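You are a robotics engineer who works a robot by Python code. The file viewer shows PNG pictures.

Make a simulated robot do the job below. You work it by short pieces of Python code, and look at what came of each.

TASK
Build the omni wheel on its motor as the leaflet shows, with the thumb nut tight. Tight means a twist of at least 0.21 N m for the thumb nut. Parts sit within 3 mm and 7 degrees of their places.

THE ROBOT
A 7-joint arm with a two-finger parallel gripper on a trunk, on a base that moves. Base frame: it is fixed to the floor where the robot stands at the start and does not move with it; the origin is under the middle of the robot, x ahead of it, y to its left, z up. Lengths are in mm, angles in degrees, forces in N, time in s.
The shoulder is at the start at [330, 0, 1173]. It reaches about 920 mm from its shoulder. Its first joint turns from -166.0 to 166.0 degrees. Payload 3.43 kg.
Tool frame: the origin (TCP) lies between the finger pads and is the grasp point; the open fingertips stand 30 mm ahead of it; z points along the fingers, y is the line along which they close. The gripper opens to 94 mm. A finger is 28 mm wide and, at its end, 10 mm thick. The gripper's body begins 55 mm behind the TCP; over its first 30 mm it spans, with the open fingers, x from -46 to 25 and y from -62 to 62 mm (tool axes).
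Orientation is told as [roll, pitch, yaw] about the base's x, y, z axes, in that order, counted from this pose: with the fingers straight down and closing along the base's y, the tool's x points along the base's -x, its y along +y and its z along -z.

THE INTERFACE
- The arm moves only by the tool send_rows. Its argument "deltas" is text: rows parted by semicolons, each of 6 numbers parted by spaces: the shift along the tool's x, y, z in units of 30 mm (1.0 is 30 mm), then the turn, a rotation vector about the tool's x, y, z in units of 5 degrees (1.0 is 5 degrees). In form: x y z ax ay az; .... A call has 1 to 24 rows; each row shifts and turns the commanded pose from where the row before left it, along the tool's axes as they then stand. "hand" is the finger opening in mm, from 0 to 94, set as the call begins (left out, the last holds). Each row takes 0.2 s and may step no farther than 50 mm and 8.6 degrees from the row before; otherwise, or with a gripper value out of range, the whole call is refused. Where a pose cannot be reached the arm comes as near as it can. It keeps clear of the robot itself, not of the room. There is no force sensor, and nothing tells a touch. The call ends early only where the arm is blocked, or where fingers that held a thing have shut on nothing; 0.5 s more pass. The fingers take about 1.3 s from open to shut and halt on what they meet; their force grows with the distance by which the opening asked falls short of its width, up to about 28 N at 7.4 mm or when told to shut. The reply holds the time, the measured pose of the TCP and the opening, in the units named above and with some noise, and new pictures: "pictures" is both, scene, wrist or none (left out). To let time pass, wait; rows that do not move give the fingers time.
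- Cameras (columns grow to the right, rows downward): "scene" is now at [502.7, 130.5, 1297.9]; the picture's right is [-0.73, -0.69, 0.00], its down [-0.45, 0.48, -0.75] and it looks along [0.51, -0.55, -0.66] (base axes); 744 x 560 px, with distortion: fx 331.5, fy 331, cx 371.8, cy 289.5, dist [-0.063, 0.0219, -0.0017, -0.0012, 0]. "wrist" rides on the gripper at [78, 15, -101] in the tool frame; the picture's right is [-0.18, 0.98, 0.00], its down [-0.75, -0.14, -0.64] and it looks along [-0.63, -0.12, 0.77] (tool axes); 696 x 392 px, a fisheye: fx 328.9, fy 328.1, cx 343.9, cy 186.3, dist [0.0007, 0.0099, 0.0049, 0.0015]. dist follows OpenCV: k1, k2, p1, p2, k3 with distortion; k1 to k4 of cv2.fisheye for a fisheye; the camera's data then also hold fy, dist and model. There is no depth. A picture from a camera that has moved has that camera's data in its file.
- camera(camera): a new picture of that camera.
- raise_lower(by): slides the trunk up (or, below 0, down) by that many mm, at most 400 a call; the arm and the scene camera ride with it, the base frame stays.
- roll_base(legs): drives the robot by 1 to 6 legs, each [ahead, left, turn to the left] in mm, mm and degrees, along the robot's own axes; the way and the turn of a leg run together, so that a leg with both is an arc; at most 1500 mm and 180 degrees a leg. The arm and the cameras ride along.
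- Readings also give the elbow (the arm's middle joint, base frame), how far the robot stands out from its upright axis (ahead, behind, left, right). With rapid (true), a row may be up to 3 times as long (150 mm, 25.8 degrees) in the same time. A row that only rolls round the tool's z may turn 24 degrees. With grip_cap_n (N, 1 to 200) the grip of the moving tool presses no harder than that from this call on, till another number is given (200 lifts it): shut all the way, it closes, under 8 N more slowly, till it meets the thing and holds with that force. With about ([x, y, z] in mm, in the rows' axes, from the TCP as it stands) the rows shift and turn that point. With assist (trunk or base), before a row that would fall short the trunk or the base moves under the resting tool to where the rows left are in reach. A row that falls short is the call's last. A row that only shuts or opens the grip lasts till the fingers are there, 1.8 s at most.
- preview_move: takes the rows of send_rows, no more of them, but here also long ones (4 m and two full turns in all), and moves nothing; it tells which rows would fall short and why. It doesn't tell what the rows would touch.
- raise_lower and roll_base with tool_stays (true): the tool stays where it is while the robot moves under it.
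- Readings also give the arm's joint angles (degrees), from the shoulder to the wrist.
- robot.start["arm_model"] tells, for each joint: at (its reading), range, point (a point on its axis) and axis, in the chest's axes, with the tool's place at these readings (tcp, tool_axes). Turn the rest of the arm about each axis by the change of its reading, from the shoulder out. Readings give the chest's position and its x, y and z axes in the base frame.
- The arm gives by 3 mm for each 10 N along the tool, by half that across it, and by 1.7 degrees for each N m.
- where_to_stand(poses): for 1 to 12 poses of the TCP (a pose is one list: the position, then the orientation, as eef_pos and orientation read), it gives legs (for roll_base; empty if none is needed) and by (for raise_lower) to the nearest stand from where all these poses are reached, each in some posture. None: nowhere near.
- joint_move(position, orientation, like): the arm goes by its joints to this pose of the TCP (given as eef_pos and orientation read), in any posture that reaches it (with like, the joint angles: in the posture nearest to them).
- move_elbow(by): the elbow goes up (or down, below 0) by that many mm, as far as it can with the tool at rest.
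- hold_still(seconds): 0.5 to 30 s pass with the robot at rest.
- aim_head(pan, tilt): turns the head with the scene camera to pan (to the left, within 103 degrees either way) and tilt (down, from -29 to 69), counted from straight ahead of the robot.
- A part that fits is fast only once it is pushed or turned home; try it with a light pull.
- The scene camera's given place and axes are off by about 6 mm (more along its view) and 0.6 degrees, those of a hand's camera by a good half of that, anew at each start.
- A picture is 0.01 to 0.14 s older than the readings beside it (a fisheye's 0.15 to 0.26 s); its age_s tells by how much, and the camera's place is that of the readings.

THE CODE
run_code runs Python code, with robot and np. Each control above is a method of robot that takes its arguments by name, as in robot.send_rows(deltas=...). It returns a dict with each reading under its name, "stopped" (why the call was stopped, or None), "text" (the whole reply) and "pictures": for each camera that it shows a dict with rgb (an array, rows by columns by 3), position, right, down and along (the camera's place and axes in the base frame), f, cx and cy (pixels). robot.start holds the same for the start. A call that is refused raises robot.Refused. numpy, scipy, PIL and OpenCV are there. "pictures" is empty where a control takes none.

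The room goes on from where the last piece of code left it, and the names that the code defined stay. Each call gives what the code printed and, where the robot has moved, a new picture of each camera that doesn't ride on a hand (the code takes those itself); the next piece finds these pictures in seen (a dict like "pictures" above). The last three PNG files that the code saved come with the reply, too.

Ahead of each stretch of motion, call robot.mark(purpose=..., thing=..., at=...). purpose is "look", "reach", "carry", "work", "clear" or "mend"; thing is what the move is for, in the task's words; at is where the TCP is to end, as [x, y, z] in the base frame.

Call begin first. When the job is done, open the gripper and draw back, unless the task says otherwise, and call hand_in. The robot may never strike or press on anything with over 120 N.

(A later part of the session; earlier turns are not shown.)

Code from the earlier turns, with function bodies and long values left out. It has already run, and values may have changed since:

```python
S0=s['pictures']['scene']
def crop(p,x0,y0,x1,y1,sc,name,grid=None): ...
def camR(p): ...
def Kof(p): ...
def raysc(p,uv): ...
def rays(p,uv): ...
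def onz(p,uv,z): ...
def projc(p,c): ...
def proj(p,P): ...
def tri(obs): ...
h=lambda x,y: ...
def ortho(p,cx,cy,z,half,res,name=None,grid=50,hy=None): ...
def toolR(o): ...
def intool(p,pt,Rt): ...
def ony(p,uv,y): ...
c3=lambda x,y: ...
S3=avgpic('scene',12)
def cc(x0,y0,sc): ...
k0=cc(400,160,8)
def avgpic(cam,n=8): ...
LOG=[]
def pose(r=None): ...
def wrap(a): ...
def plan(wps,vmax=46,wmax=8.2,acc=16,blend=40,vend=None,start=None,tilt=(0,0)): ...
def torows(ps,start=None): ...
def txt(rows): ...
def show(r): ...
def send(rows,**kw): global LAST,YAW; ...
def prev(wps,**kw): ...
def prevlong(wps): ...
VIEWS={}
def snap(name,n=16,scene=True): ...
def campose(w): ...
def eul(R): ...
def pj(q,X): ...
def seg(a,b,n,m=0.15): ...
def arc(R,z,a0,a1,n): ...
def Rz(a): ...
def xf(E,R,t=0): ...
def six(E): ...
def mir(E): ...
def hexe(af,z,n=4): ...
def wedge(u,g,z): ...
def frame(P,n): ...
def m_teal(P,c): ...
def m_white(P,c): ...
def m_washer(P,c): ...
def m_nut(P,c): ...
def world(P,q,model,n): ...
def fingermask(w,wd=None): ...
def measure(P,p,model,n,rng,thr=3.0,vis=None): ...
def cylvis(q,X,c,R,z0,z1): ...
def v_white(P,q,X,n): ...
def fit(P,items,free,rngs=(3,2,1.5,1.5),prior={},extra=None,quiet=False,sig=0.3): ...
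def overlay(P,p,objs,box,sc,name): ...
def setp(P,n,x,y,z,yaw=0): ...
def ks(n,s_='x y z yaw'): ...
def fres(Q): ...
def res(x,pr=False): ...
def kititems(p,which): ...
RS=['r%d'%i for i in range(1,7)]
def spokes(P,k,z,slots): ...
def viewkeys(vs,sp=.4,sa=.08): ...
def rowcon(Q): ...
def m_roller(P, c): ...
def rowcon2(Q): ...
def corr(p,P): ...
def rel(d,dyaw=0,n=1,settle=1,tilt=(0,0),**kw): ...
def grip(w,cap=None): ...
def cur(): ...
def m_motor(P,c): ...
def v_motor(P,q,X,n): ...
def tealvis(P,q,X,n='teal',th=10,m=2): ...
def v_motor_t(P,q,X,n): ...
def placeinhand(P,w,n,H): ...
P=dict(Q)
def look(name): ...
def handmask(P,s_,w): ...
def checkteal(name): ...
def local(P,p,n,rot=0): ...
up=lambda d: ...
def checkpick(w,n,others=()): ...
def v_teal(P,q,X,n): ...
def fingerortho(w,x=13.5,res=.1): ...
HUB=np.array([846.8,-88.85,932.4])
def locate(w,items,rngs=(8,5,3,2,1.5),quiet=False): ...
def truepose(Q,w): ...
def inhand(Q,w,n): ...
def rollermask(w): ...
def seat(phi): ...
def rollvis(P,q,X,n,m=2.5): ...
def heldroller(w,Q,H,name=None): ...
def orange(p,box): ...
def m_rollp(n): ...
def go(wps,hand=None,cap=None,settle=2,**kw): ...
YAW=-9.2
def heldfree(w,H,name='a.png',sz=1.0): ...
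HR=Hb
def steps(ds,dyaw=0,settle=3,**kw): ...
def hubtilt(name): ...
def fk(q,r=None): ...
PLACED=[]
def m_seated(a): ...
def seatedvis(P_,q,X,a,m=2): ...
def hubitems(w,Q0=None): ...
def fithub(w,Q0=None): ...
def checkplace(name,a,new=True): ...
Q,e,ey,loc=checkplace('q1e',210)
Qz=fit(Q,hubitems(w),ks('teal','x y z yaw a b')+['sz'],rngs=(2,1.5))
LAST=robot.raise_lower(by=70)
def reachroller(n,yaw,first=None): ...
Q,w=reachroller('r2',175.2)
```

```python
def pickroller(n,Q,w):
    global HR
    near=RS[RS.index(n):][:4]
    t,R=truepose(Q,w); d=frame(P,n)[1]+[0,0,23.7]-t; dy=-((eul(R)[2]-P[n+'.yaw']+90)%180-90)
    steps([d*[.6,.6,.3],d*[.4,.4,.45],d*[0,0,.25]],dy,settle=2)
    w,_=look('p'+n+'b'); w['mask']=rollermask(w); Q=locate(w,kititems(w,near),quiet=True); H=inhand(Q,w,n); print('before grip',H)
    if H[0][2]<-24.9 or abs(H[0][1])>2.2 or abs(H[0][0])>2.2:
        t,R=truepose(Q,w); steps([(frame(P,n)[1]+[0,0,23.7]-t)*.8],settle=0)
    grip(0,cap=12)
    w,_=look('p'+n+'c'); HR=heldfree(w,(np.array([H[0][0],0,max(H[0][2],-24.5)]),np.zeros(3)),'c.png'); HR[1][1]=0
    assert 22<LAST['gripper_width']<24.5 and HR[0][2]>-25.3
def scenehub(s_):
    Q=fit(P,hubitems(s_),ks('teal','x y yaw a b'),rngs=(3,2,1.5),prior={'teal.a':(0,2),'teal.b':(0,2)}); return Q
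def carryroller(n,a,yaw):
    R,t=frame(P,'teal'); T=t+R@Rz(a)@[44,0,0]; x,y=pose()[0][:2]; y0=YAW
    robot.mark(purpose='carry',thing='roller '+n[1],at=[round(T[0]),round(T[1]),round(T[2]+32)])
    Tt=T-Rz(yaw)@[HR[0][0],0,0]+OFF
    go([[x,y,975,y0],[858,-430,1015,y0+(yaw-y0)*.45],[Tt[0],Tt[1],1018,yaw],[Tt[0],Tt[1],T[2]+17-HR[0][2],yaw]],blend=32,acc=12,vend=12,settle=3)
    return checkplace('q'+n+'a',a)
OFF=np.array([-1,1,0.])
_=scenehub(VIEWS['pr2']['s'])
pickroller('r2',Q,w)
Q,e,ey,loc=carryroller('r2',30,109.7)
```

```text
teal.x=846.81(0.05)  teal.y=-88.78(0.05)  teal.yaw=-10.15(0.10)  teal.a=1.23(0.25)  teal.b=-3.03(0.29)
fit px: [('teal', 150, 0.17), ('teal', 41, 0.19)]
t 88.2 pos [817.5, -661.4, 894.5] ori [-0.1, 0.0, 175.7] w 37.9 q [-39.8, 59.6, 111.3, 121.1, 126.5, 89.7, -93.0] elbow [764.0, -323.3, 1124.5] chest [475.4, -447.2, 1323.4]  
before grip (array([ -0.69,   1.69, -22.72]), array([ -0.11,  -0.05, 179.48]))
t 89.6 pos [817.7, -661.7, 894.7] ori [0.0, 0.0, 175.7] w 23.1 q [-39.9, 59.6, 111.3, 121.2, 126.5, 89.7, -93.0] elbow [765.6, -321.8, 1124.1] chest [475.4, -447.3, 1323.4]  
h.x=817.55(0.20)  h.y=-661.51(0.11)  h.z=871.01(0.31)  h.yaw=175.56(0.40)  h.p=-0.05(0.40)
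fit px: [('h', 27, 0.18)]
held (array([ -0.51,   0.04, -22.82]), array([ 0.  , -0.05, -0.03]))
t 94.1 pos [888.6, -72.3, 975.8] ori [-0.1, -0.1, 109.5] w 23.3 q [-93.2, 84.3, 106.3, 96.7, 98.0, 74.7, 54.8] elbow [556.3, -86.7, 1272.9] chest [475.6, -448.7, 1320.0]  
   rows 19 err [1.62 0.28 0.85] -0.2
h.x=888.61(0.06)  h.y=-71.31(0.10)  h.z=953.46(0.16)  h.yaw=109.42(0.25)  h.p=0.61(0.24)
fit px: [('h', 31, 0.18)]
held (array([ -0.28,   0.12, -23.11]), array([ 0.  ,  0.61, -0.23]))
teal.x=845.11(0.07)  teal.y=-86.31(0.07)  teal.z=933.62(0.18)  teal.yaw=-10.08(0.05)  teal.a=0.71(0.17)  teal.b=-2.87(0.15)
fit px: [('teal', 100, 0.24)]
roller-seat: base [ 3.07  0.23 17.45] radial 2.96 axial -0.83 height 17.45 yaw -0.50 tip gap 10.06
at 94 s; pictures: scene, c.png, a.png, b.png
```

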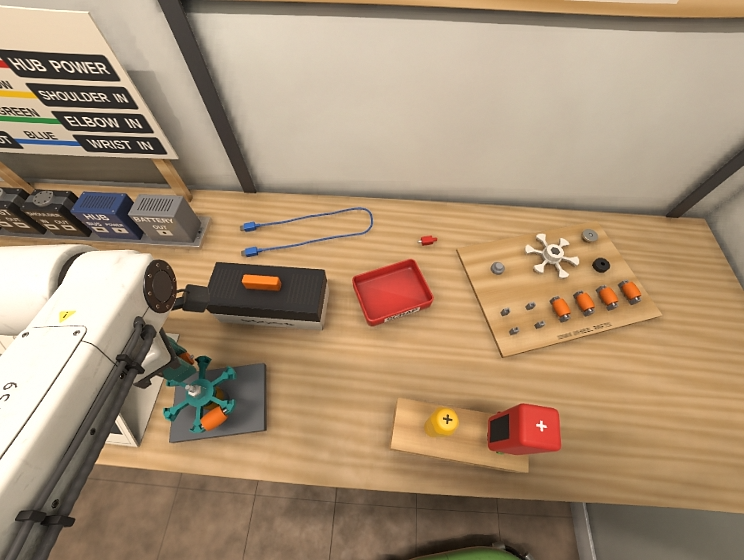

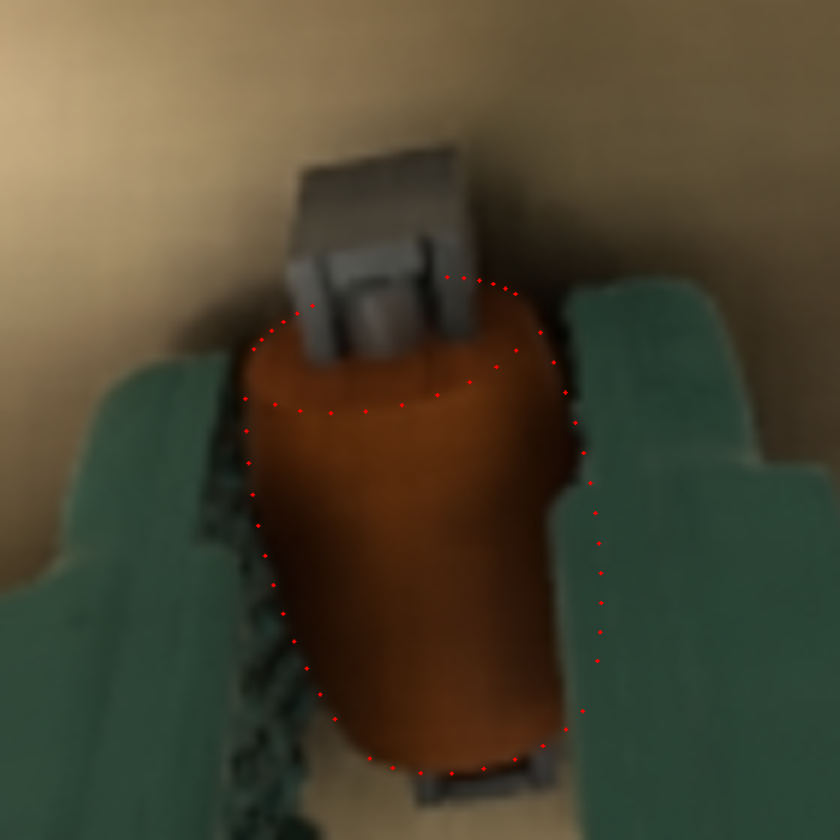

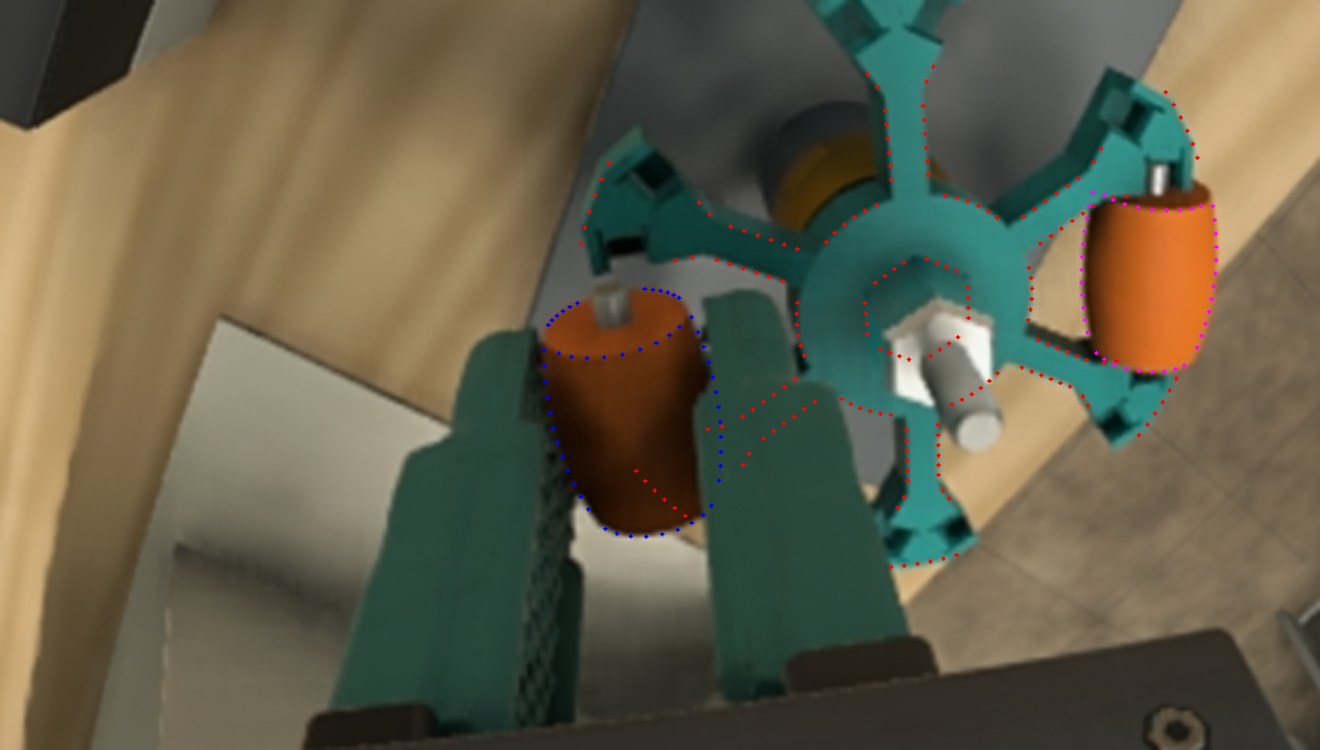

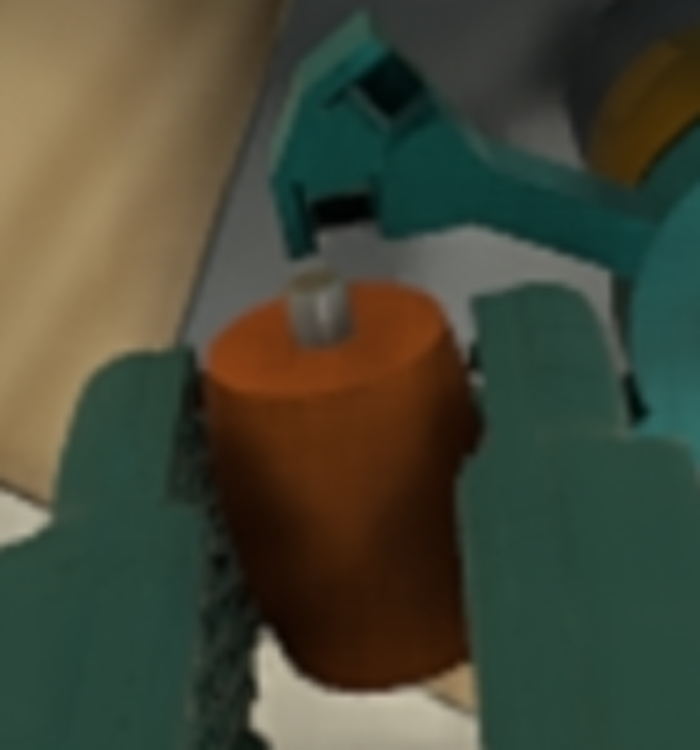

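```python
def checkplace(name,a,new=True):
    global HR
    w=look(name)[0] if new else VIEWS[name]['w']
    Q0,Hn,mod=heldroller(w,P,HR); Q=fithub(w,Q0); Q.update({k:v for k,v in Q0.items() if k.startswith('h.')})
    R,t=frame(Q,'teal'); e=frame(Q,'h')[1]-(t+R@Rz(a)@[44,0,0]); loc=Rz(Q['teal.yaw']+a).T@e; ey=(Q['h.yaw']-Q['teal.yaw']-a)%180-90
    print('>>> roller-seat: base',e,'radial %.2f axial %.2f height %.2f yaw %.2f'%(*loc,ey),'tip gap %.2f'%(loc[2]-30.5-Hn[0][2]))
    overlay(Q,w,[(m_teal,'teal'),(mod,'h')]+[(m_seated(b),'teal') for b in PLACED],(130,0,570,250),3,'a.png')
    crop(w,270,40,410,190,5,'b.png')
    return Q,e,ey,loc
def servo(n,a,Q,e,ey,loc):
    hf=max(8.6,30.5+HR[0][2]+1.2)
    for i in range(4):
        if abs(loc[1])<.5 and abs(loc[0])<1.1 and loc[2]<hf+1.1 and abs(ey)<1.3: return Q,e,ey,loc,True
        assert np.hypot(*e[:2])<7
        ht=hf if i or np.hypot(*e[:2])<1 else max(hf,10.3)
        dz=ht-e[2]; g=.9 if i==0 else .7
        steps([[-e[0]*g,-e[1]*g,dz*.5],[0,0,dz*.5]],-ey*.7 if abs(ey)>.5 else 0)
        Q,e,ey,loc=checkplace('q%s_%d'%(n,len(LOG)),a)
    return Q,e,ey,loc,abs(loc[1])<.5 and abs(loc[0])<1.1 and loc[2]<hf+1.1
def release(n,a,Q):
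    for k in ('yaw',): P['teal.'+k]=Q['teal.'+k]
    p=pose()[0]; robot.mark(purpose='clear',thing='roller '+n[1],at=[round(p[0]),round(p[1]),1020])
    send([np.zeros(6)]*3,hand=27.5)
    w,s_=look('q%sz'%n); PLACED.append(a); P['teal.a']=P['teal.b']=0; Q=fithub(w)
    Q=fit(Q,hubitems(w)[:-1],ks('teal','x y z yaw a b'),rngs=(3,2,1.5))
    Qz=fit(Q,hubitems(w)[-1:],['sz'],rngs=(5,3,2))
    for k in ('yaw','a','b'): P['teal.'+k]=Q['teal.'+k]
    overlay(Q,w,[(m_teal,'teal')]+[(m_seated(b),'teal') for b in PLACED],(130,0,570,250),3,'a.png'); crop(w,270,30,410,180,5,'b.png')
Q,e,ey,loc=checkplace('qr2a',30,False)
Q,e,ey,loc,ok=servo('r2',30,Q,e,ey,loc); print(ok)
if ok: release('r2',30,Q)
```

```text
h.x=888.61(0.06)  h.y=-71.31(0.10)  h.z=953.46(0.16)  h.yaw=109.42(0.25)  h.p=0.61(0.24)
fit px: [('h', 31, 0.18)]
held (array([ -0.28,   0.12, -23.11]), array([ 0.  ,  0.61, -0.23]))
teal.x=845.11(0.07)  teal.y=-86.31(0.07)  teal.z=933.62(0.18)  teal.yaw=-10.08(0.05)  teal.a=0.71(0.17)  teal.b=-2.87(0.15)
fit px: [('teal', 100, 0.24)]
>>> roller-seat: base [ 2.19  0.01 17.59] radial 2.06 axial -0.73 height 17.59 yaw -0.50 tip gap 10.20
t 95.2 pos [887.1, -71.3, 969.6] ori [-0.1, -0.1, 109.5] w 23.3 q [-93.4, 83.9, 106.7, 96.5, 98.5, 74.2, 54.9] elbow [554.8, -85.3, 1267.7] chest [475.6, -448.8, 1320.0]  
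h.x=886.47(0.06)  h.y=-71.96(0.10)  h.z=947.23(0.16)  h.yaw=109.35(0.27)  h.p=0.63(0.25)
fit px: [('h', 30, 0.15)]
held (array([ -0.31,   0.15, -22.99]), array([ 0.  ,  0.63, -0.26]))
teal.x=844.96(0.06)  teal.y=-87.53(0.06)  teal.z=932.67(0.18)  teal.yaw=-10.08(0.06)  teal.a=0.39(0.20)  teal.b=-2.65(0.16)
fit px: [('teal', 95, 0.25)]
>>> roller-seat: base [ 0.19  0.58 12.55] radial 0.38 axial 0.48 height 12.55 yaw -0.57 tip gap 5.03
t 96.3 pos [886.5, -72.8, 965.6] ori [-0.2, -0.1, 110.1] w 23.3 q [-93.2, 83.5, 107.1, 96.2, 98.9, 73.9, 54.4] elbow [556.4, -87.4, 1268.6] chest [475.6, -448.8, 1320.0]  
h.x=886.45(0.06)  h.y=-71.33(0.10)  h.z=941.35(0.17)  h.yaw=109.83(0.28)  h.p=0.50(0.29)
fit px: [('h', 31, 0.19)]
held (array([ -0.31,   0.12, -22.97]), array([ 0.  ,  0.5 , -0.34]))
teal.x=845.09(0.07)  teal.y=-86.26(0.06)  teal.z=931.63(0.19)  teal.yaw=-10.06(0.06)  teal.a=0.37(0.21)  teal.b=-1.93(0.18)
fit px: [('teal', 88, 0.31)]
>>> roller-seat: base [ 0.02 -0.06  8.23] radial -0.00 axial -0.07 height 8.23 yaw -0.11 tip gap 0.70
True
t 97.5 pos [886.9, -72.6, 965.7] ori [-0.2, -0.1, 110.1] w 27.8 q [-93.1, 83.5, 107.1, 96.1, 98.8, 73.9, 54.5] elbow [556.4, -87.4, 1268.6] chest [475.6, -448.8, 1320.0]  
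teal.x=844.92(0.06)  teal.y=-86.32(0.05)  teal.z=931.46(0.11)  teal.yaw=-9.84(0.06)  teal.a=-0.18(0.16)  teal.b=-0.22(0.12)
fit px: [('teal', 92, 0.21)]
teal.x=844.87(0.05)  teal.y=-86.35(0.05)  teal.z=931.56(0.11)  teal.yaw=-9.73(0.05)  teal.a=-0.07(0.15)  teal.b=0.13(0.10)
fit px: [('teal', 91, 0.22), ('teal', 41, 0.33)]
sz=-3.50(0.08)
fit px: [('teal', 32, 0.22)]
at 98 s; pictures: scene, a.png, b.png
```

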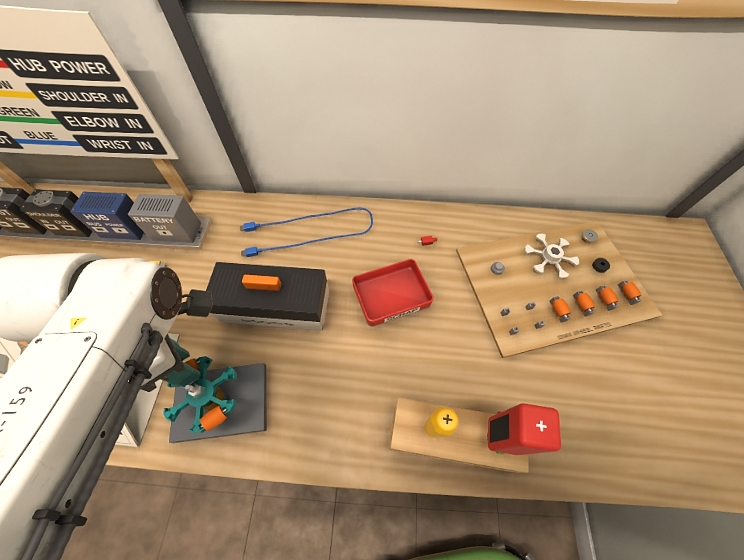

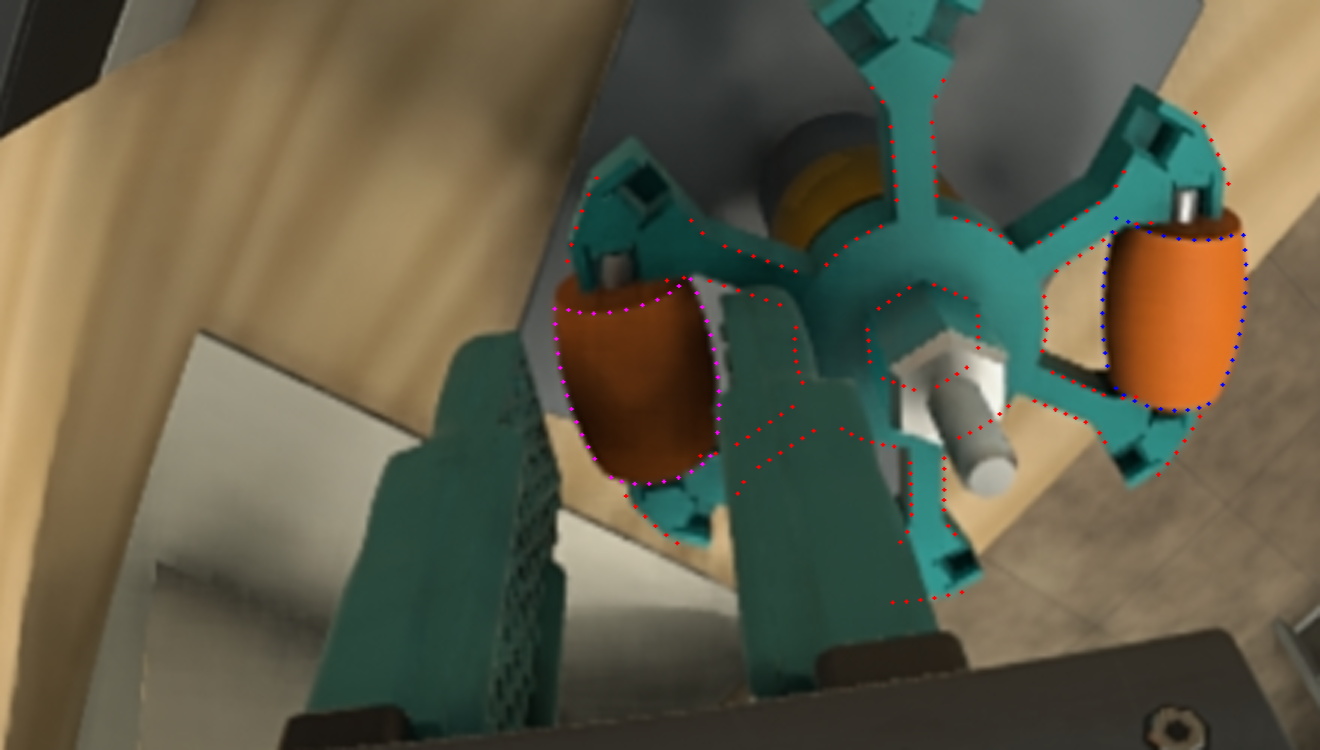

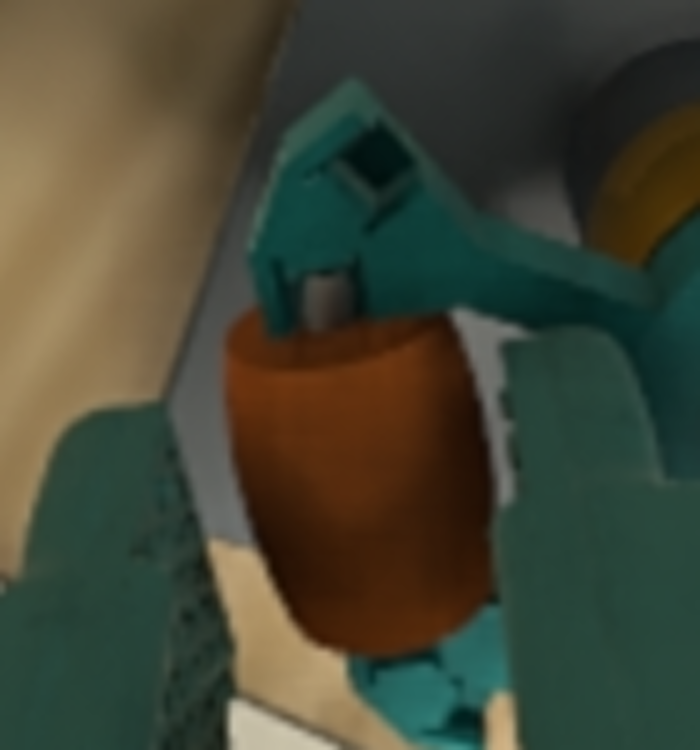

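```python
OFF=np.array([-1.2,1,0.])
Q,w=reachroller('r3',175.2)
pickroller('r3',Q,w)
Q,e,ey,loc=carryroller('r3',270,170.2)
```

```text
t 102.0 pos [816.7, -718.4, 927.7] ori [0.0, -0.2, 175.4] w 38.0 q [-29.4, 63.0, 105.0, 118.7, 120.4, 90.8, -98.2] elbow [793.8, -374.4, 1147.2] chest [475.6, -447.5, 1323.6]  
   rows 20 err [ 2.38 -2.82  3.7 ] 0.2
pr3.ex=3.84(0.22)  pr3.ey=-1.90(0.19)  pr3.ez=-1.29(0.18)  pr3.ea=0.13(0.05)  pr3.eb=-0.04(0.09)  pr3.ec=-0.01(0.04)
fit px: [('r3', 42, 0.19), ('r4', 32, 0.17), ('r5', 41, 0.19), ('r6', 40, 0.14)]
rel hand (array([  4.66,  -2.79, -56.23]), array([ -0.17,  -0.25, 179.77]))
t 103.1 pos [811.6, -712.9, 892.5] ori [0.1, -0.2, 175.3] w 38.0 q [-30.3, 60.6, 109.1, 116.3, 124.3, 87.7, -97.2] elbow [786.8, -370.0, 1134.0] chest [475.6, -447.4, 1323.6]  
before grip (array([ -1.76,   1.15, -20.52]), array([  0.  ,  -0.31, 179.81]))
t 104.7 pos [812.0, -713.0, 892.6] ori [0.1, -0.3, 174.8] w 22.9 q [-30.3, 60.7, 109.1, 116.3, 124.1, 87.6, -96.8] elbow [786.8, -370.0, 1134.0] chest [475.6, -447.5, 1323.6]  
h.x=811.00(0.17)  h.y=-712.76(0.09)  h.z=872.01(0.28)  h.yaw=175.16(0.35)  h.p=0.35(0.39)
fit px: [('h', 29, 0.16)]
held (array([ -0.61,   0.01, -20.65]), array([-0.  ,  0.35,  0.22]))
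t 109.2 pos [834.1, -129.4, 970.3] ori [-0.1, 0.1, 170.9] w 22.9 q [-102.1, 80.1, 106.9, 114.1, 106.3, 78.9, -16.1] elbow [500.6, -83.2, 1250.2] chest [476.7, -447.4, 1323.8]  
   rows 19 err [-3.46  1.71  0.18] 0.7
h.x=832.97(0.09)  h.y=-129.12(0.07)  h.z=949.99(0.15)  h.yaw=170.76(0.26)  h.p=0.80(0.26)
fit px: [('h', 31, 0.14)]
held (array([ -0.49,  -0.03, -20.83]), array([-0.  ,  0.8 , -0.02]))
teal.x=843.68(0.05)  teal.y=-87.67(0.08)  teal.z=932.29(0.17)  teal.yaw=-9.99(0.06)  teal.a=-0.09(0.16)  teal.b=0.11(0.21)
fit px: [('teal', 92, 0.24)]
>>> roller-seat: base [-3.07  1.88 17.62] radial -1.32 axial -3.35 height 17.62 yaw 0.75 tip gap 7.95
at 109 s; pictures: scene, c.png, a.png, b.png
```

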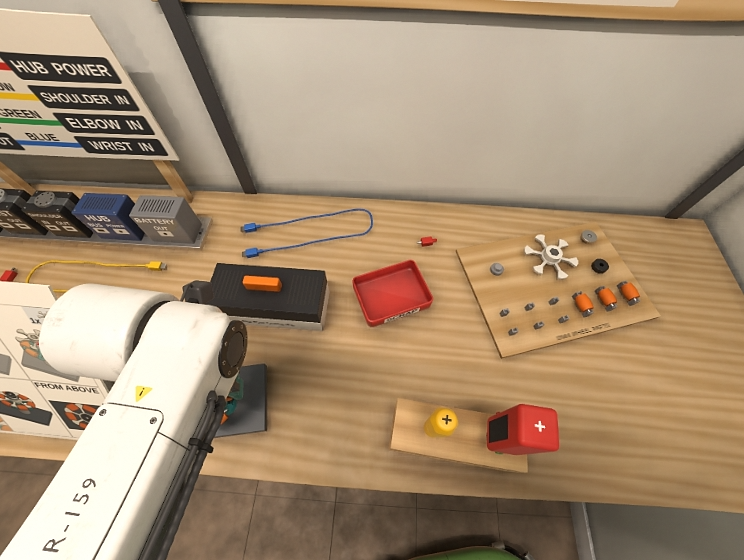

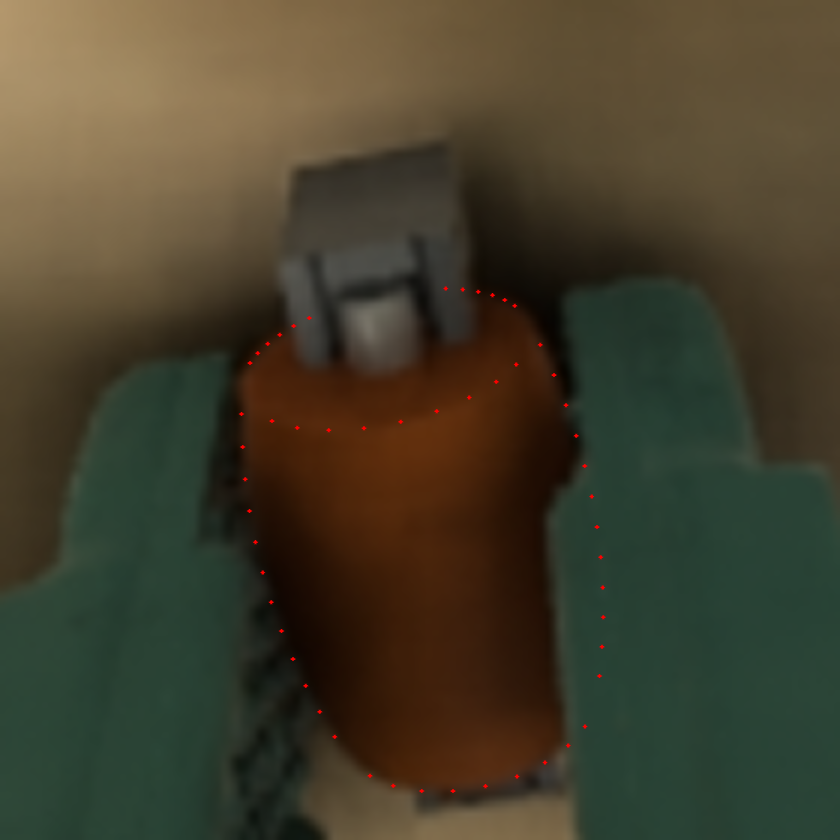

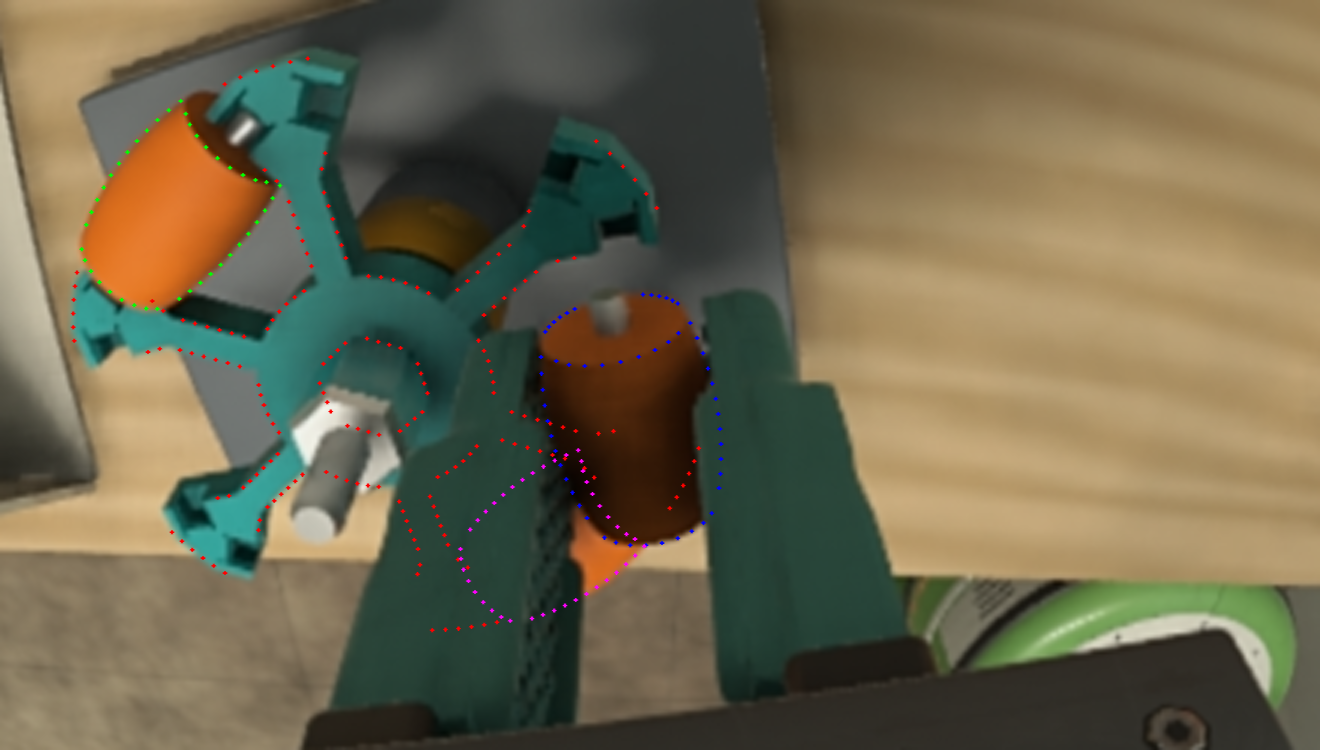

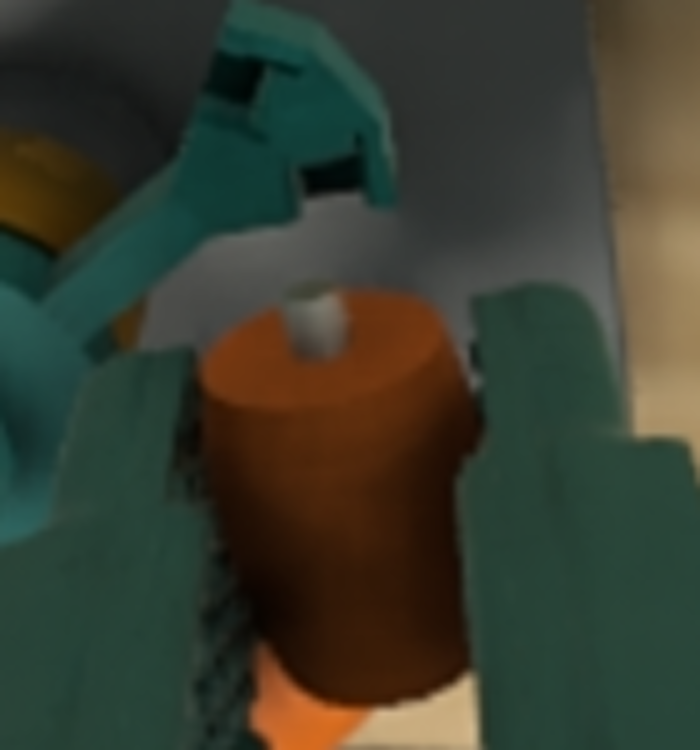

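```python
def servo(n,a,Q,e,ey,loc):
    hf=max(8.6,31.2+HR[0][2]+.6); tol=.5 if hf<9.2 else .38
    good=lambda: abs(loc[1])<tol and abs(loc[0])<1.1 and loc[2]<hf+1.1 and abs(ey)<1.2
    for i in range(4):
        if good(): break
        assert np.hypot(*e[:2])<7
        ht=hf if i or np.hypot(*e[:2])<1 else hf+1.5
        dz=ht-e[2]; g=.9 if i==0 else .7
        steps([[-e[0]*g,-e[1]*g,dz*.5],[0,0,dz*.5]],-ey*.7 if abs(ey)>.5 else 0)
        Q,e,ey,loc=checkplace('q%s_%d'%(n,len(LOG)),a)
    return Q,e,ey,loc,good()
HR[0][2]=-20.8
Q,e,ey,loc,ok=servo('r3',270,Q,e,ey,loc); print(ok)
if ok: release('r3',270,Q)
```

```text
t 110.3 pos [837.6, -130.9, 964.2] ori [0.0, 0.0, 170.0] w 22.9 q [-101.5, 79.6, 107.5, 113.4, 106.8, 78.4, -15.4] elbow [502.5, -83.4, 1245.5] chest [476.8, -447.5, 1323.8]  
h.x=836.29(0.09)  h.y=-130.43(0.08)  h.z=942.79(0.17)  h.yaw=169.76(0.29)  h.p=0.41(0.30)
fit px: [('h', 30, 0.18)]
held (array([ -0.46,  -0.12, -20.75]), array([ 0.  ,  0.41, -0.28]))
teal.x=844.02(0.06)  teal.y=-87.93(0.09)  teal.z=931.90(0.21)  teal.yaw=-10.09(0.07)  teal.a=0.10(0.18)  teal.b=0.03(0.19)
fit px: [('teal', 84, 0.2)]
>>> roller-seat: base [-0.03  0.82 10.96] radial -0.80 axial -0.17 height 10.96 yaw -0.15 tip gap 1.20
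True
t 111.5 pos [835.9, -131.3, 964.8] ori [0.0, 0.0, 170.0] w 27.8 q [-101.5, 79.6, 107.5, 113.5, 106.8, 78.5, -15.5] elbow [502.4, -84.4, 1247.1] chest [476.7, -447.5, 1323.8]  
teal.x=842.84(0.05)  teal.y=-88.73(0.07)  teal.z=931.88(0.11)  teal.yaw=-10.18(0.07)  teal.a=0.11(0.11)  teal.b=0.01(0.18)
fit px: [('teal', 88, 0.2)]
teal.x=842.81(0.03)  teal.y=-88.75(0.05)  teal.z=932.01(0.08)  teal.yaw=-10.14(0.06)  teal.a=-0.00(0.09)  teal.b=-0.00(0.11)
fit px: [('teal', 87, 0.34), ('teal', 15, 0.33), ('teal', 42, 0.36)]
sz=-3.52(0.09)
fit px: [('teal', 42, 0.56)]
at 112 s; pictures: scene, a.png, b.png
```

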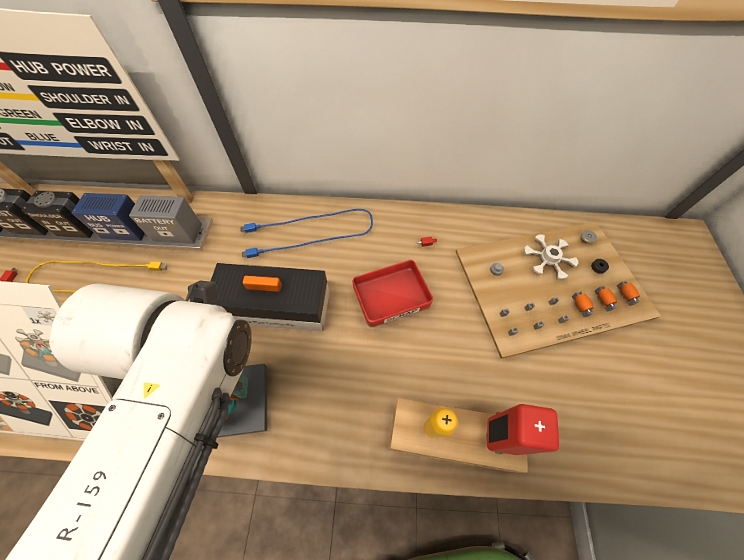

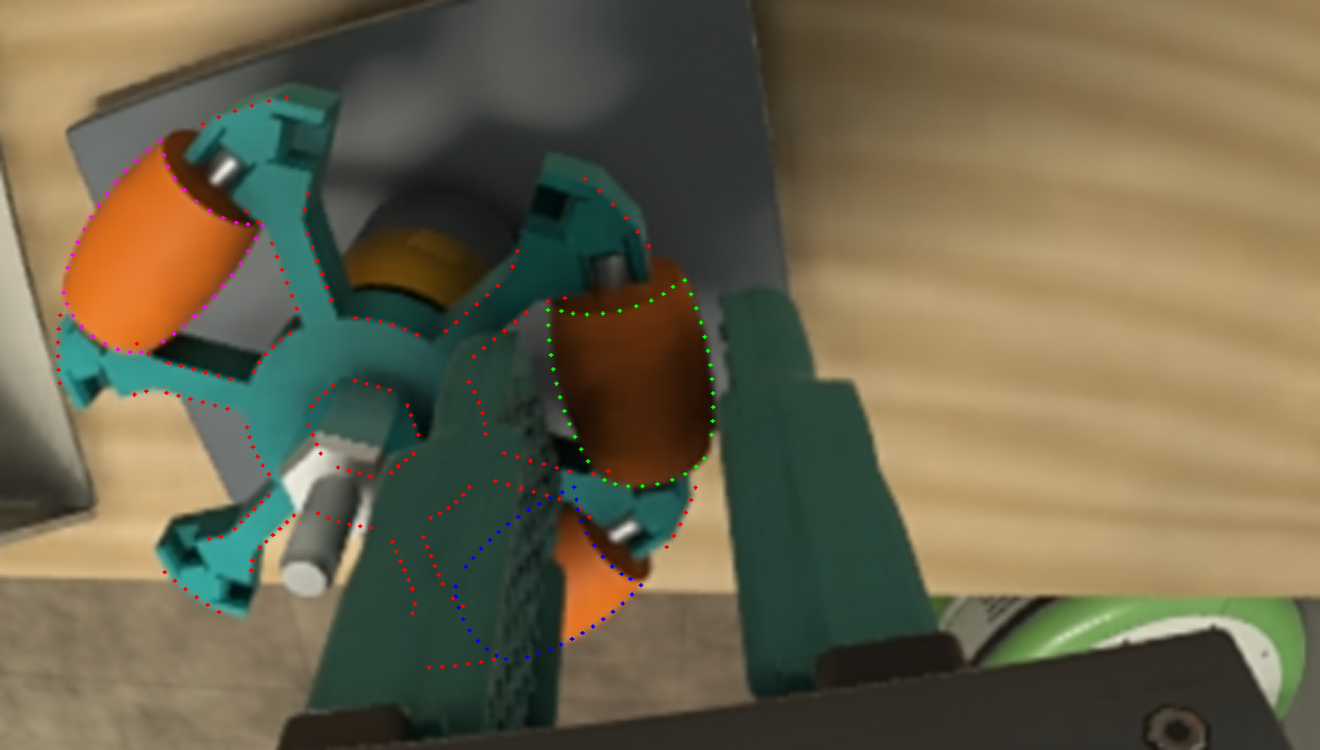

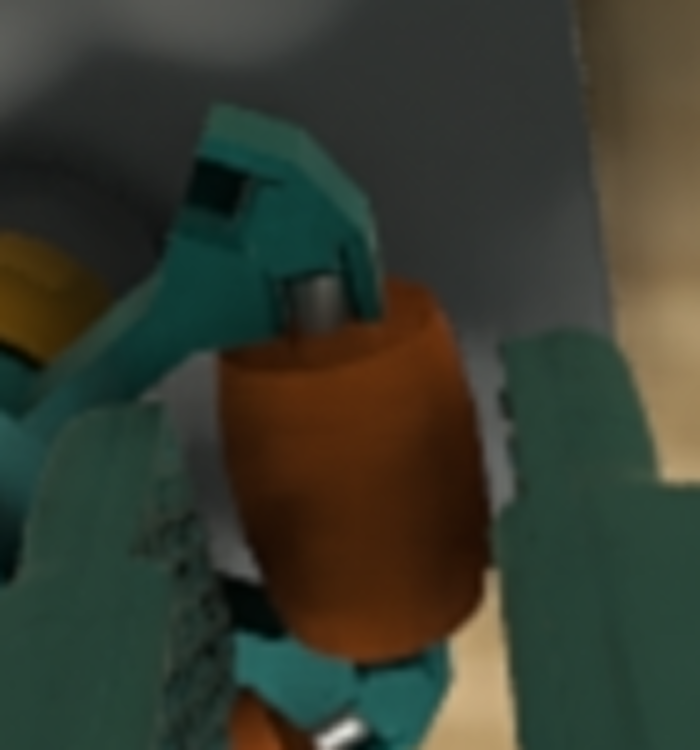

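```python
def reachroller(n,yaw,off=(0,0)):
    X=frame(P,n)[1]+[*off,0]; robot.mark(purpose='reach',thing='roller '+n[1],at=[round(X[0]),round(X[1]),895])
    y0=YAW; p=pose()[0]; wp=[]
    if p[2]<1010: wp.append([p[0],p[1],1030,y0])
    wp+=[[855,-400,1030,y0+(yaw-y0)*.55],[X[0]+4,X[1]+25,990,yaw],[X[0],X[1],922,yaw]]
    go(wp,hand=38,blend=35,vend=10,settle=3)
    w,s_=look('p'+n); near=[m for m in RS[RS.index(n):]][:4]
    it=kititems(w,near+(['nut','white'] if len(near)<3 and abs(yaw)<30 else []))
    Q=locate(w,it,rngs=(12,8,5,3,2,1.5)); print('rel hand',inhand(Q,w,n))
    overlay(Q,w,[(i[1],i[2]) for i in it],(0,0,696,250),2,'a.png'); return Q,w
OFF=np.array([-1,0,0.])
Q,w=reachroller('r4',175.2,(-3,2))
pickroller('r4',Q,w)
Q,e,ey,loc=carryroller('r4',90,169.9)
```

```text
t 116.2 pos [807.0, -766.2, 923.2] ori [-0.3, 0.2, 175.3] w 37.6 q [-20.6, 63.6, 103.5, 113.3, 119.6, 89.4, -101.6] elbow [805.4, -426.1, 1151.1] chest [476.8, -447.7, 1324.1]  
   rows 20 err [-0.03 -0.88  1.2 ] 0.1
pr4.ex=3.89(0.22)  pr4.ey=-2.64(0.24)  pr4.ez=-0.79(0.18)  pr4.ea=0.09(0.07)  pr4.eb=0.01(0.09)  pr4.ec=0.07(0.05)
fit px: [('r4', 42, 0.19), ('r5', 34, 0.18), ('r6', 42, 0.18)]
rel hand (array([  0.23,  -0.71, -50.54]), array([ -0.32,   0.19, 179.8 ]))
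t 117.5 pos [807.8, -764.2, 895.2] ori [-0.2, 0.2, 174.7] w 37.6 q [-20.8, 62.0, 106.0, 110.8, 122.0, 86.8, -100.0] elbow [799.6, -424.7, 1137.6] chest [476.8, -447.7, 1324.1]  
before grip (array([  0.19,   1.25, -24.2 ]), array([  -0.35,    0.16, -179.7 ]))
t 119.2 pos [807.8, -764.4, 894.9] ori [-0.2, 0.1, 174.7] w 23.0 q [-20.8, 61.9, 105.9, 110.7, 121.9, 86.7, -99.9] elbow [799.6, -424.7, 1137.6] chest [476.8, -447.7, 1324.1]  
h.x=807.56(0.18)  h.y=-764.99(0.11)  h.z=871.16(0.31)  h.yaw=174.72(0.38)  h.p=-0.07(0.39)
fit px: [('h', 28, 0.19)]
held (array([ -0.16,   0.01, -23.69]), array([ 0.  , -0.07, -0.11]))
t 124.0 pos [848.9, -46.3, 974.1] ori [-0.1, 0.4, 170.1] w 23.0 q [-99.8, 81.8, 105.0, 98.8, 100.8, 76.2, -1.7] elbow [511.7, -84.3, 1262.7] chest [476.8, -447.4, 1324.0]  
t 124.3 pos [849.0, -46.4, 974.1] ori [-0.1, 0.4, 170.1] w 23.0 q [-99.8, 81.8, 105.0, 98.8, 100.8, 76.2, -1.7] elbow [514.4, -83.4, 1259.8] chest [476.8, -447.4, 1324.0]  
   rows 22 err [-4.38 -0.89  1.01] 0.2
h.x=848.26(0.09)  h.y=-46.40(0.08)  h.z=949.86(0.16)  h.yaw=170.53(0.31)  h.p=0.09(0.31)
fit px: [('h', 29, 0.19)]
held (array([  0.02,   0.1 , -23.94]), array([0.  , 0.09, 0.41]))
teal.x=844.33(0.08)  teal.y=-87.43(0.04)  teal.z=933.31(0.19)  teal.yaw=-10.20(0.07)  teal.a=0.26(0.24)  teal.b=0.02(0.20)
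fit px: [('teal', 88, 0.34)]
>>> roller-seat: base [-3.86 -2.28 16.36] radial -2.92 axial 3.39 height 16.36 yaw 0.73 tip gap 9.80
at 124 s; pictures: scene, c.png, a.png, b.png
```

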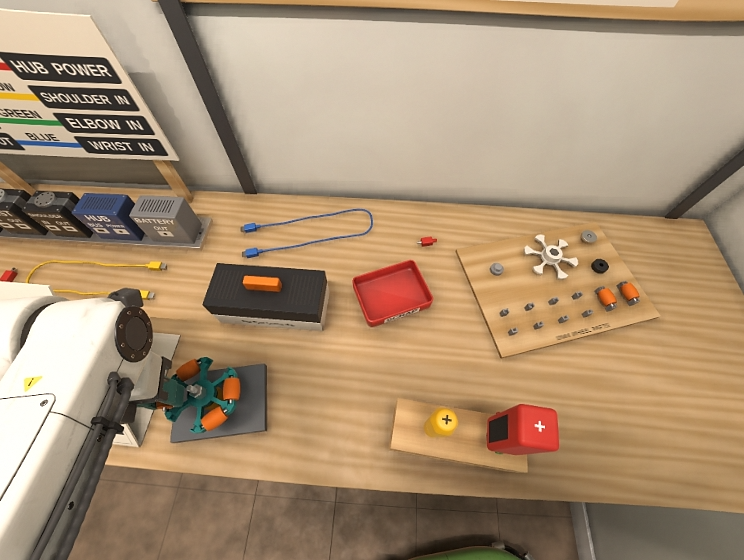

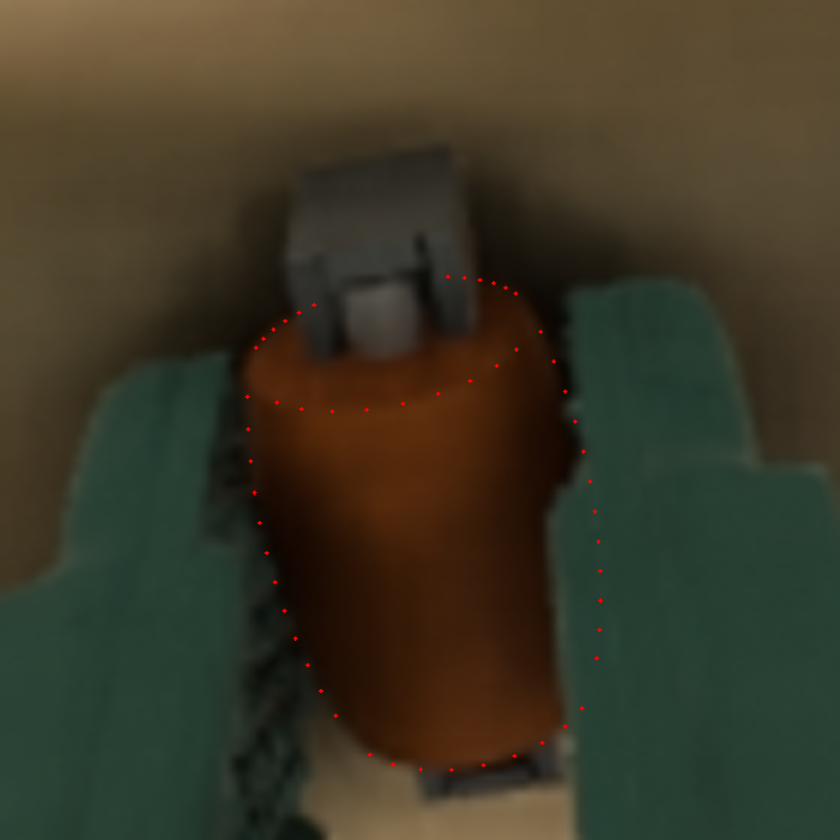

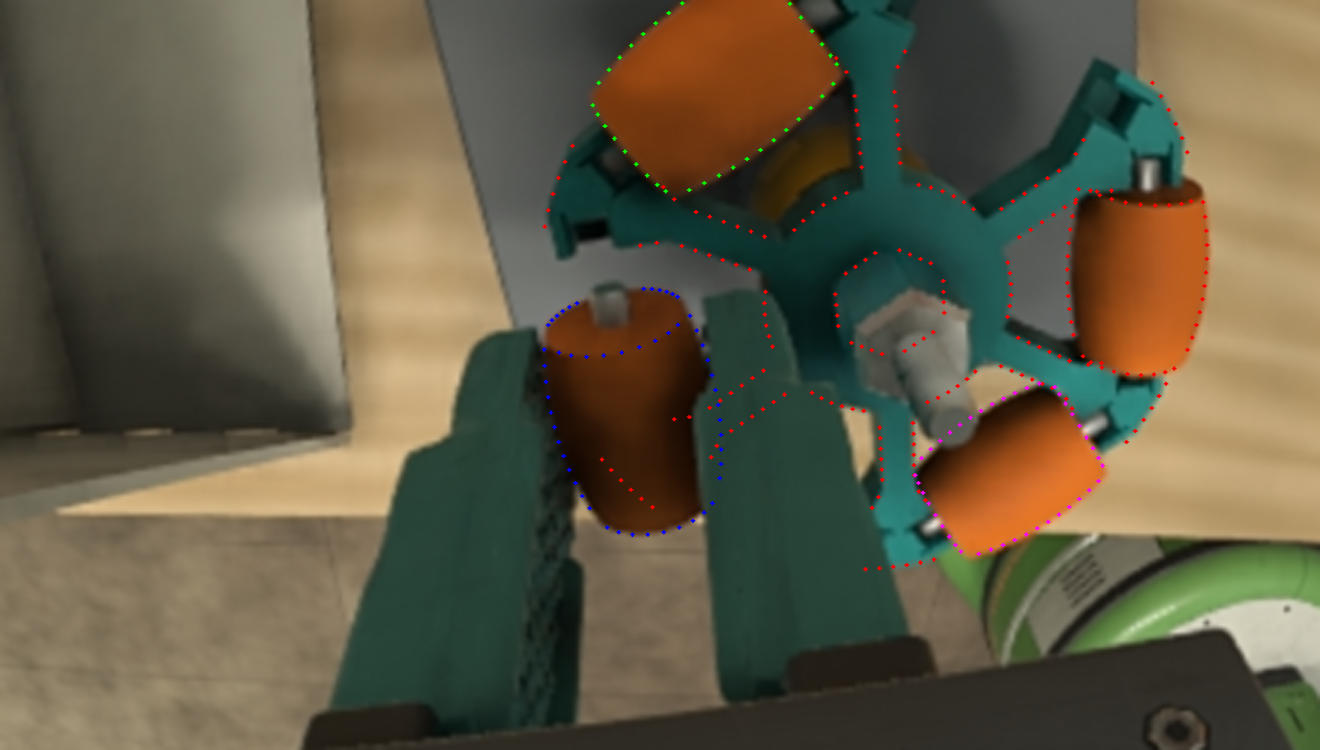

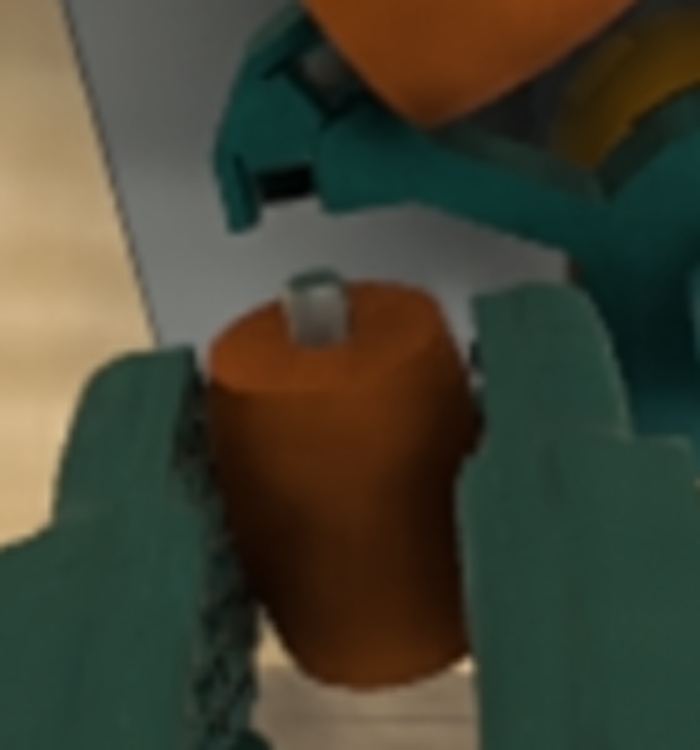

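```python
HR[0][2]=-24.0
Q,e,ey,loc,ok=servo('r4',90,Q,e,ey,loc); print(ok)
if ok: release('r4',90,Q)
```

```text
t 125.4 pos [850.2, -44.2, 965.8] ori [-0.1, 0.3, 169.8] w 23.0 q [-99.1, 81.3, 105.3, 97.2, 100.9, 75.7, -0.5] elbow [518.6, -82.3, 1257.5] chest [476.8, -447.5, 1324.0]  
h.x=850.68(0.09)  h.y=-42.88(0.08)  h.z=941.97(0.16)  h.yaw=170.06(0.36)  h.p=0.15(0.34)
fit px: [('h', 28, 0.17)]
held (array([  0.15,   0.08, -24.17]), array([0.  , 0.15, 0.36]))
teal.x=843.74(0.08)  teal.y=-87.36(0.03)  teal.z=931.57(0.16)  teal.yaw=-10.10(0.06)  teal.a=-0.13(0.19)  teal.b=-0.19(0.14)
fit px: [('teal', 90, 0.22)]
>>> roller-seat: base [-0.77  1.16 10.48] radial 1.01 axial 0.97 height 10.48 yaw 0.16 tip gap 4.15
t 126.5 pos [853.5, -45.6, 964.3] ori [-0.1, 0.3, 169.7] w 23.0 q [-98.8, 81.1, 105.5, 97.0, 101.1, 75.5, -0.6] elbow [518.8, -83.7, 1257.3] chest [476.8, -447.5, 1324.0]  
h.x=852.15(0.09)  h.y=-44.59(0.08)  h.z=941.31(0.16)  h.yaw=170.30(0.36)  h.p=0.12(0.35)
fit px: [('h', 32, 0.23)]
held (array([  0.12,   0.09, -24.13]), array([0.  , 0.12, 0.57]))
teal.x=843.37(0.09)  teal.y=-87.53(0.04)  teal.z=933.41(0.20)  teal.yaw=-10.94(0.07)  teal.a=0.23(0.24)  teal.b=-0.14(0.17)
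fit px: [('teal', 80, 0.21)]
>>> roller-seat: base [ 0.43 -0.26  7.71] radial -0.18 axial -0.47 height 7.71 yaw 1.24 tip gap 1.34
t 127.6 pos [853.7, -45.4, 964.7] ori [-0.1, 0.3, 168.8] w 23.0 q [-98.7, 81.2, 105.5, 96.9, 101.0, 75.5, 0.2] elbow [518.8, -83.7, 1257.3] chest [476.8, -447.5, 1324.0]  
h.x=853.82(0.10)  h.y=-44.78(0.07)  h.z=940.91(0.16)  h.yaw=169.68(0.33)  h.p=-0.05(0.32)
fit px: [('h', 31, 0.2)]
held (array([  0.09,   0.11, -24.08]), array([ 0.  , -0.05,  0.78]))
teal.x=844.87(0.09)  teal.y=-87.99(0.04)  teal.z=932.69(0.21)  teal.yaw=-11.07(0.07)  teal.a=0.28(0.25)  teal.b=-0.11(0.18)
fit px: [('teal', 81, 0.25)]
>>> roller-seat: base [0.5  0.02 7.99] radial 0.12 axial -0.48 height 7.99 yaw 0.76 tip gap 1.58
True
t 128.8 pos [854.0, -45.8, 965.2] ori [-0.1, 0.3, 168.8] w 27.9 q [-98.7, 81.2, 105.5, 97.0, 101.0, 75.5, 0.1] elbow [518.8, -83.7, 1257.3] chest [476.8, -447.5, 1324.0]  
teal.x=844.98(0.06)  teal.y=-87.35(0.04)  teal.z=932.82(0.11)  teal.yaw=-11.11(0.07)  teal.a=-0.12(0.12)  teal.b=-0.22(0.16)
fit px: [('teal', 81, 0.19)]
teal.x=845.01(0.04)  teal.y=-87.47(0.02)  teal.z=933.13(0.08)  teal.yaw=-11.10(0.03)  teal.a=-0.16(0.09)  teal.b=0.31(0.08)
fit px: [('teal', 79, 0.38), ('teal', 23, 0.32), ('teal', 39, 0.37), ('teal', 41, 0.37)]
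sz=-3.17(0.10)
fit px: [('teal', 38, 1.2)]
at 129 s; pictures: scene, a.png, b.png
```

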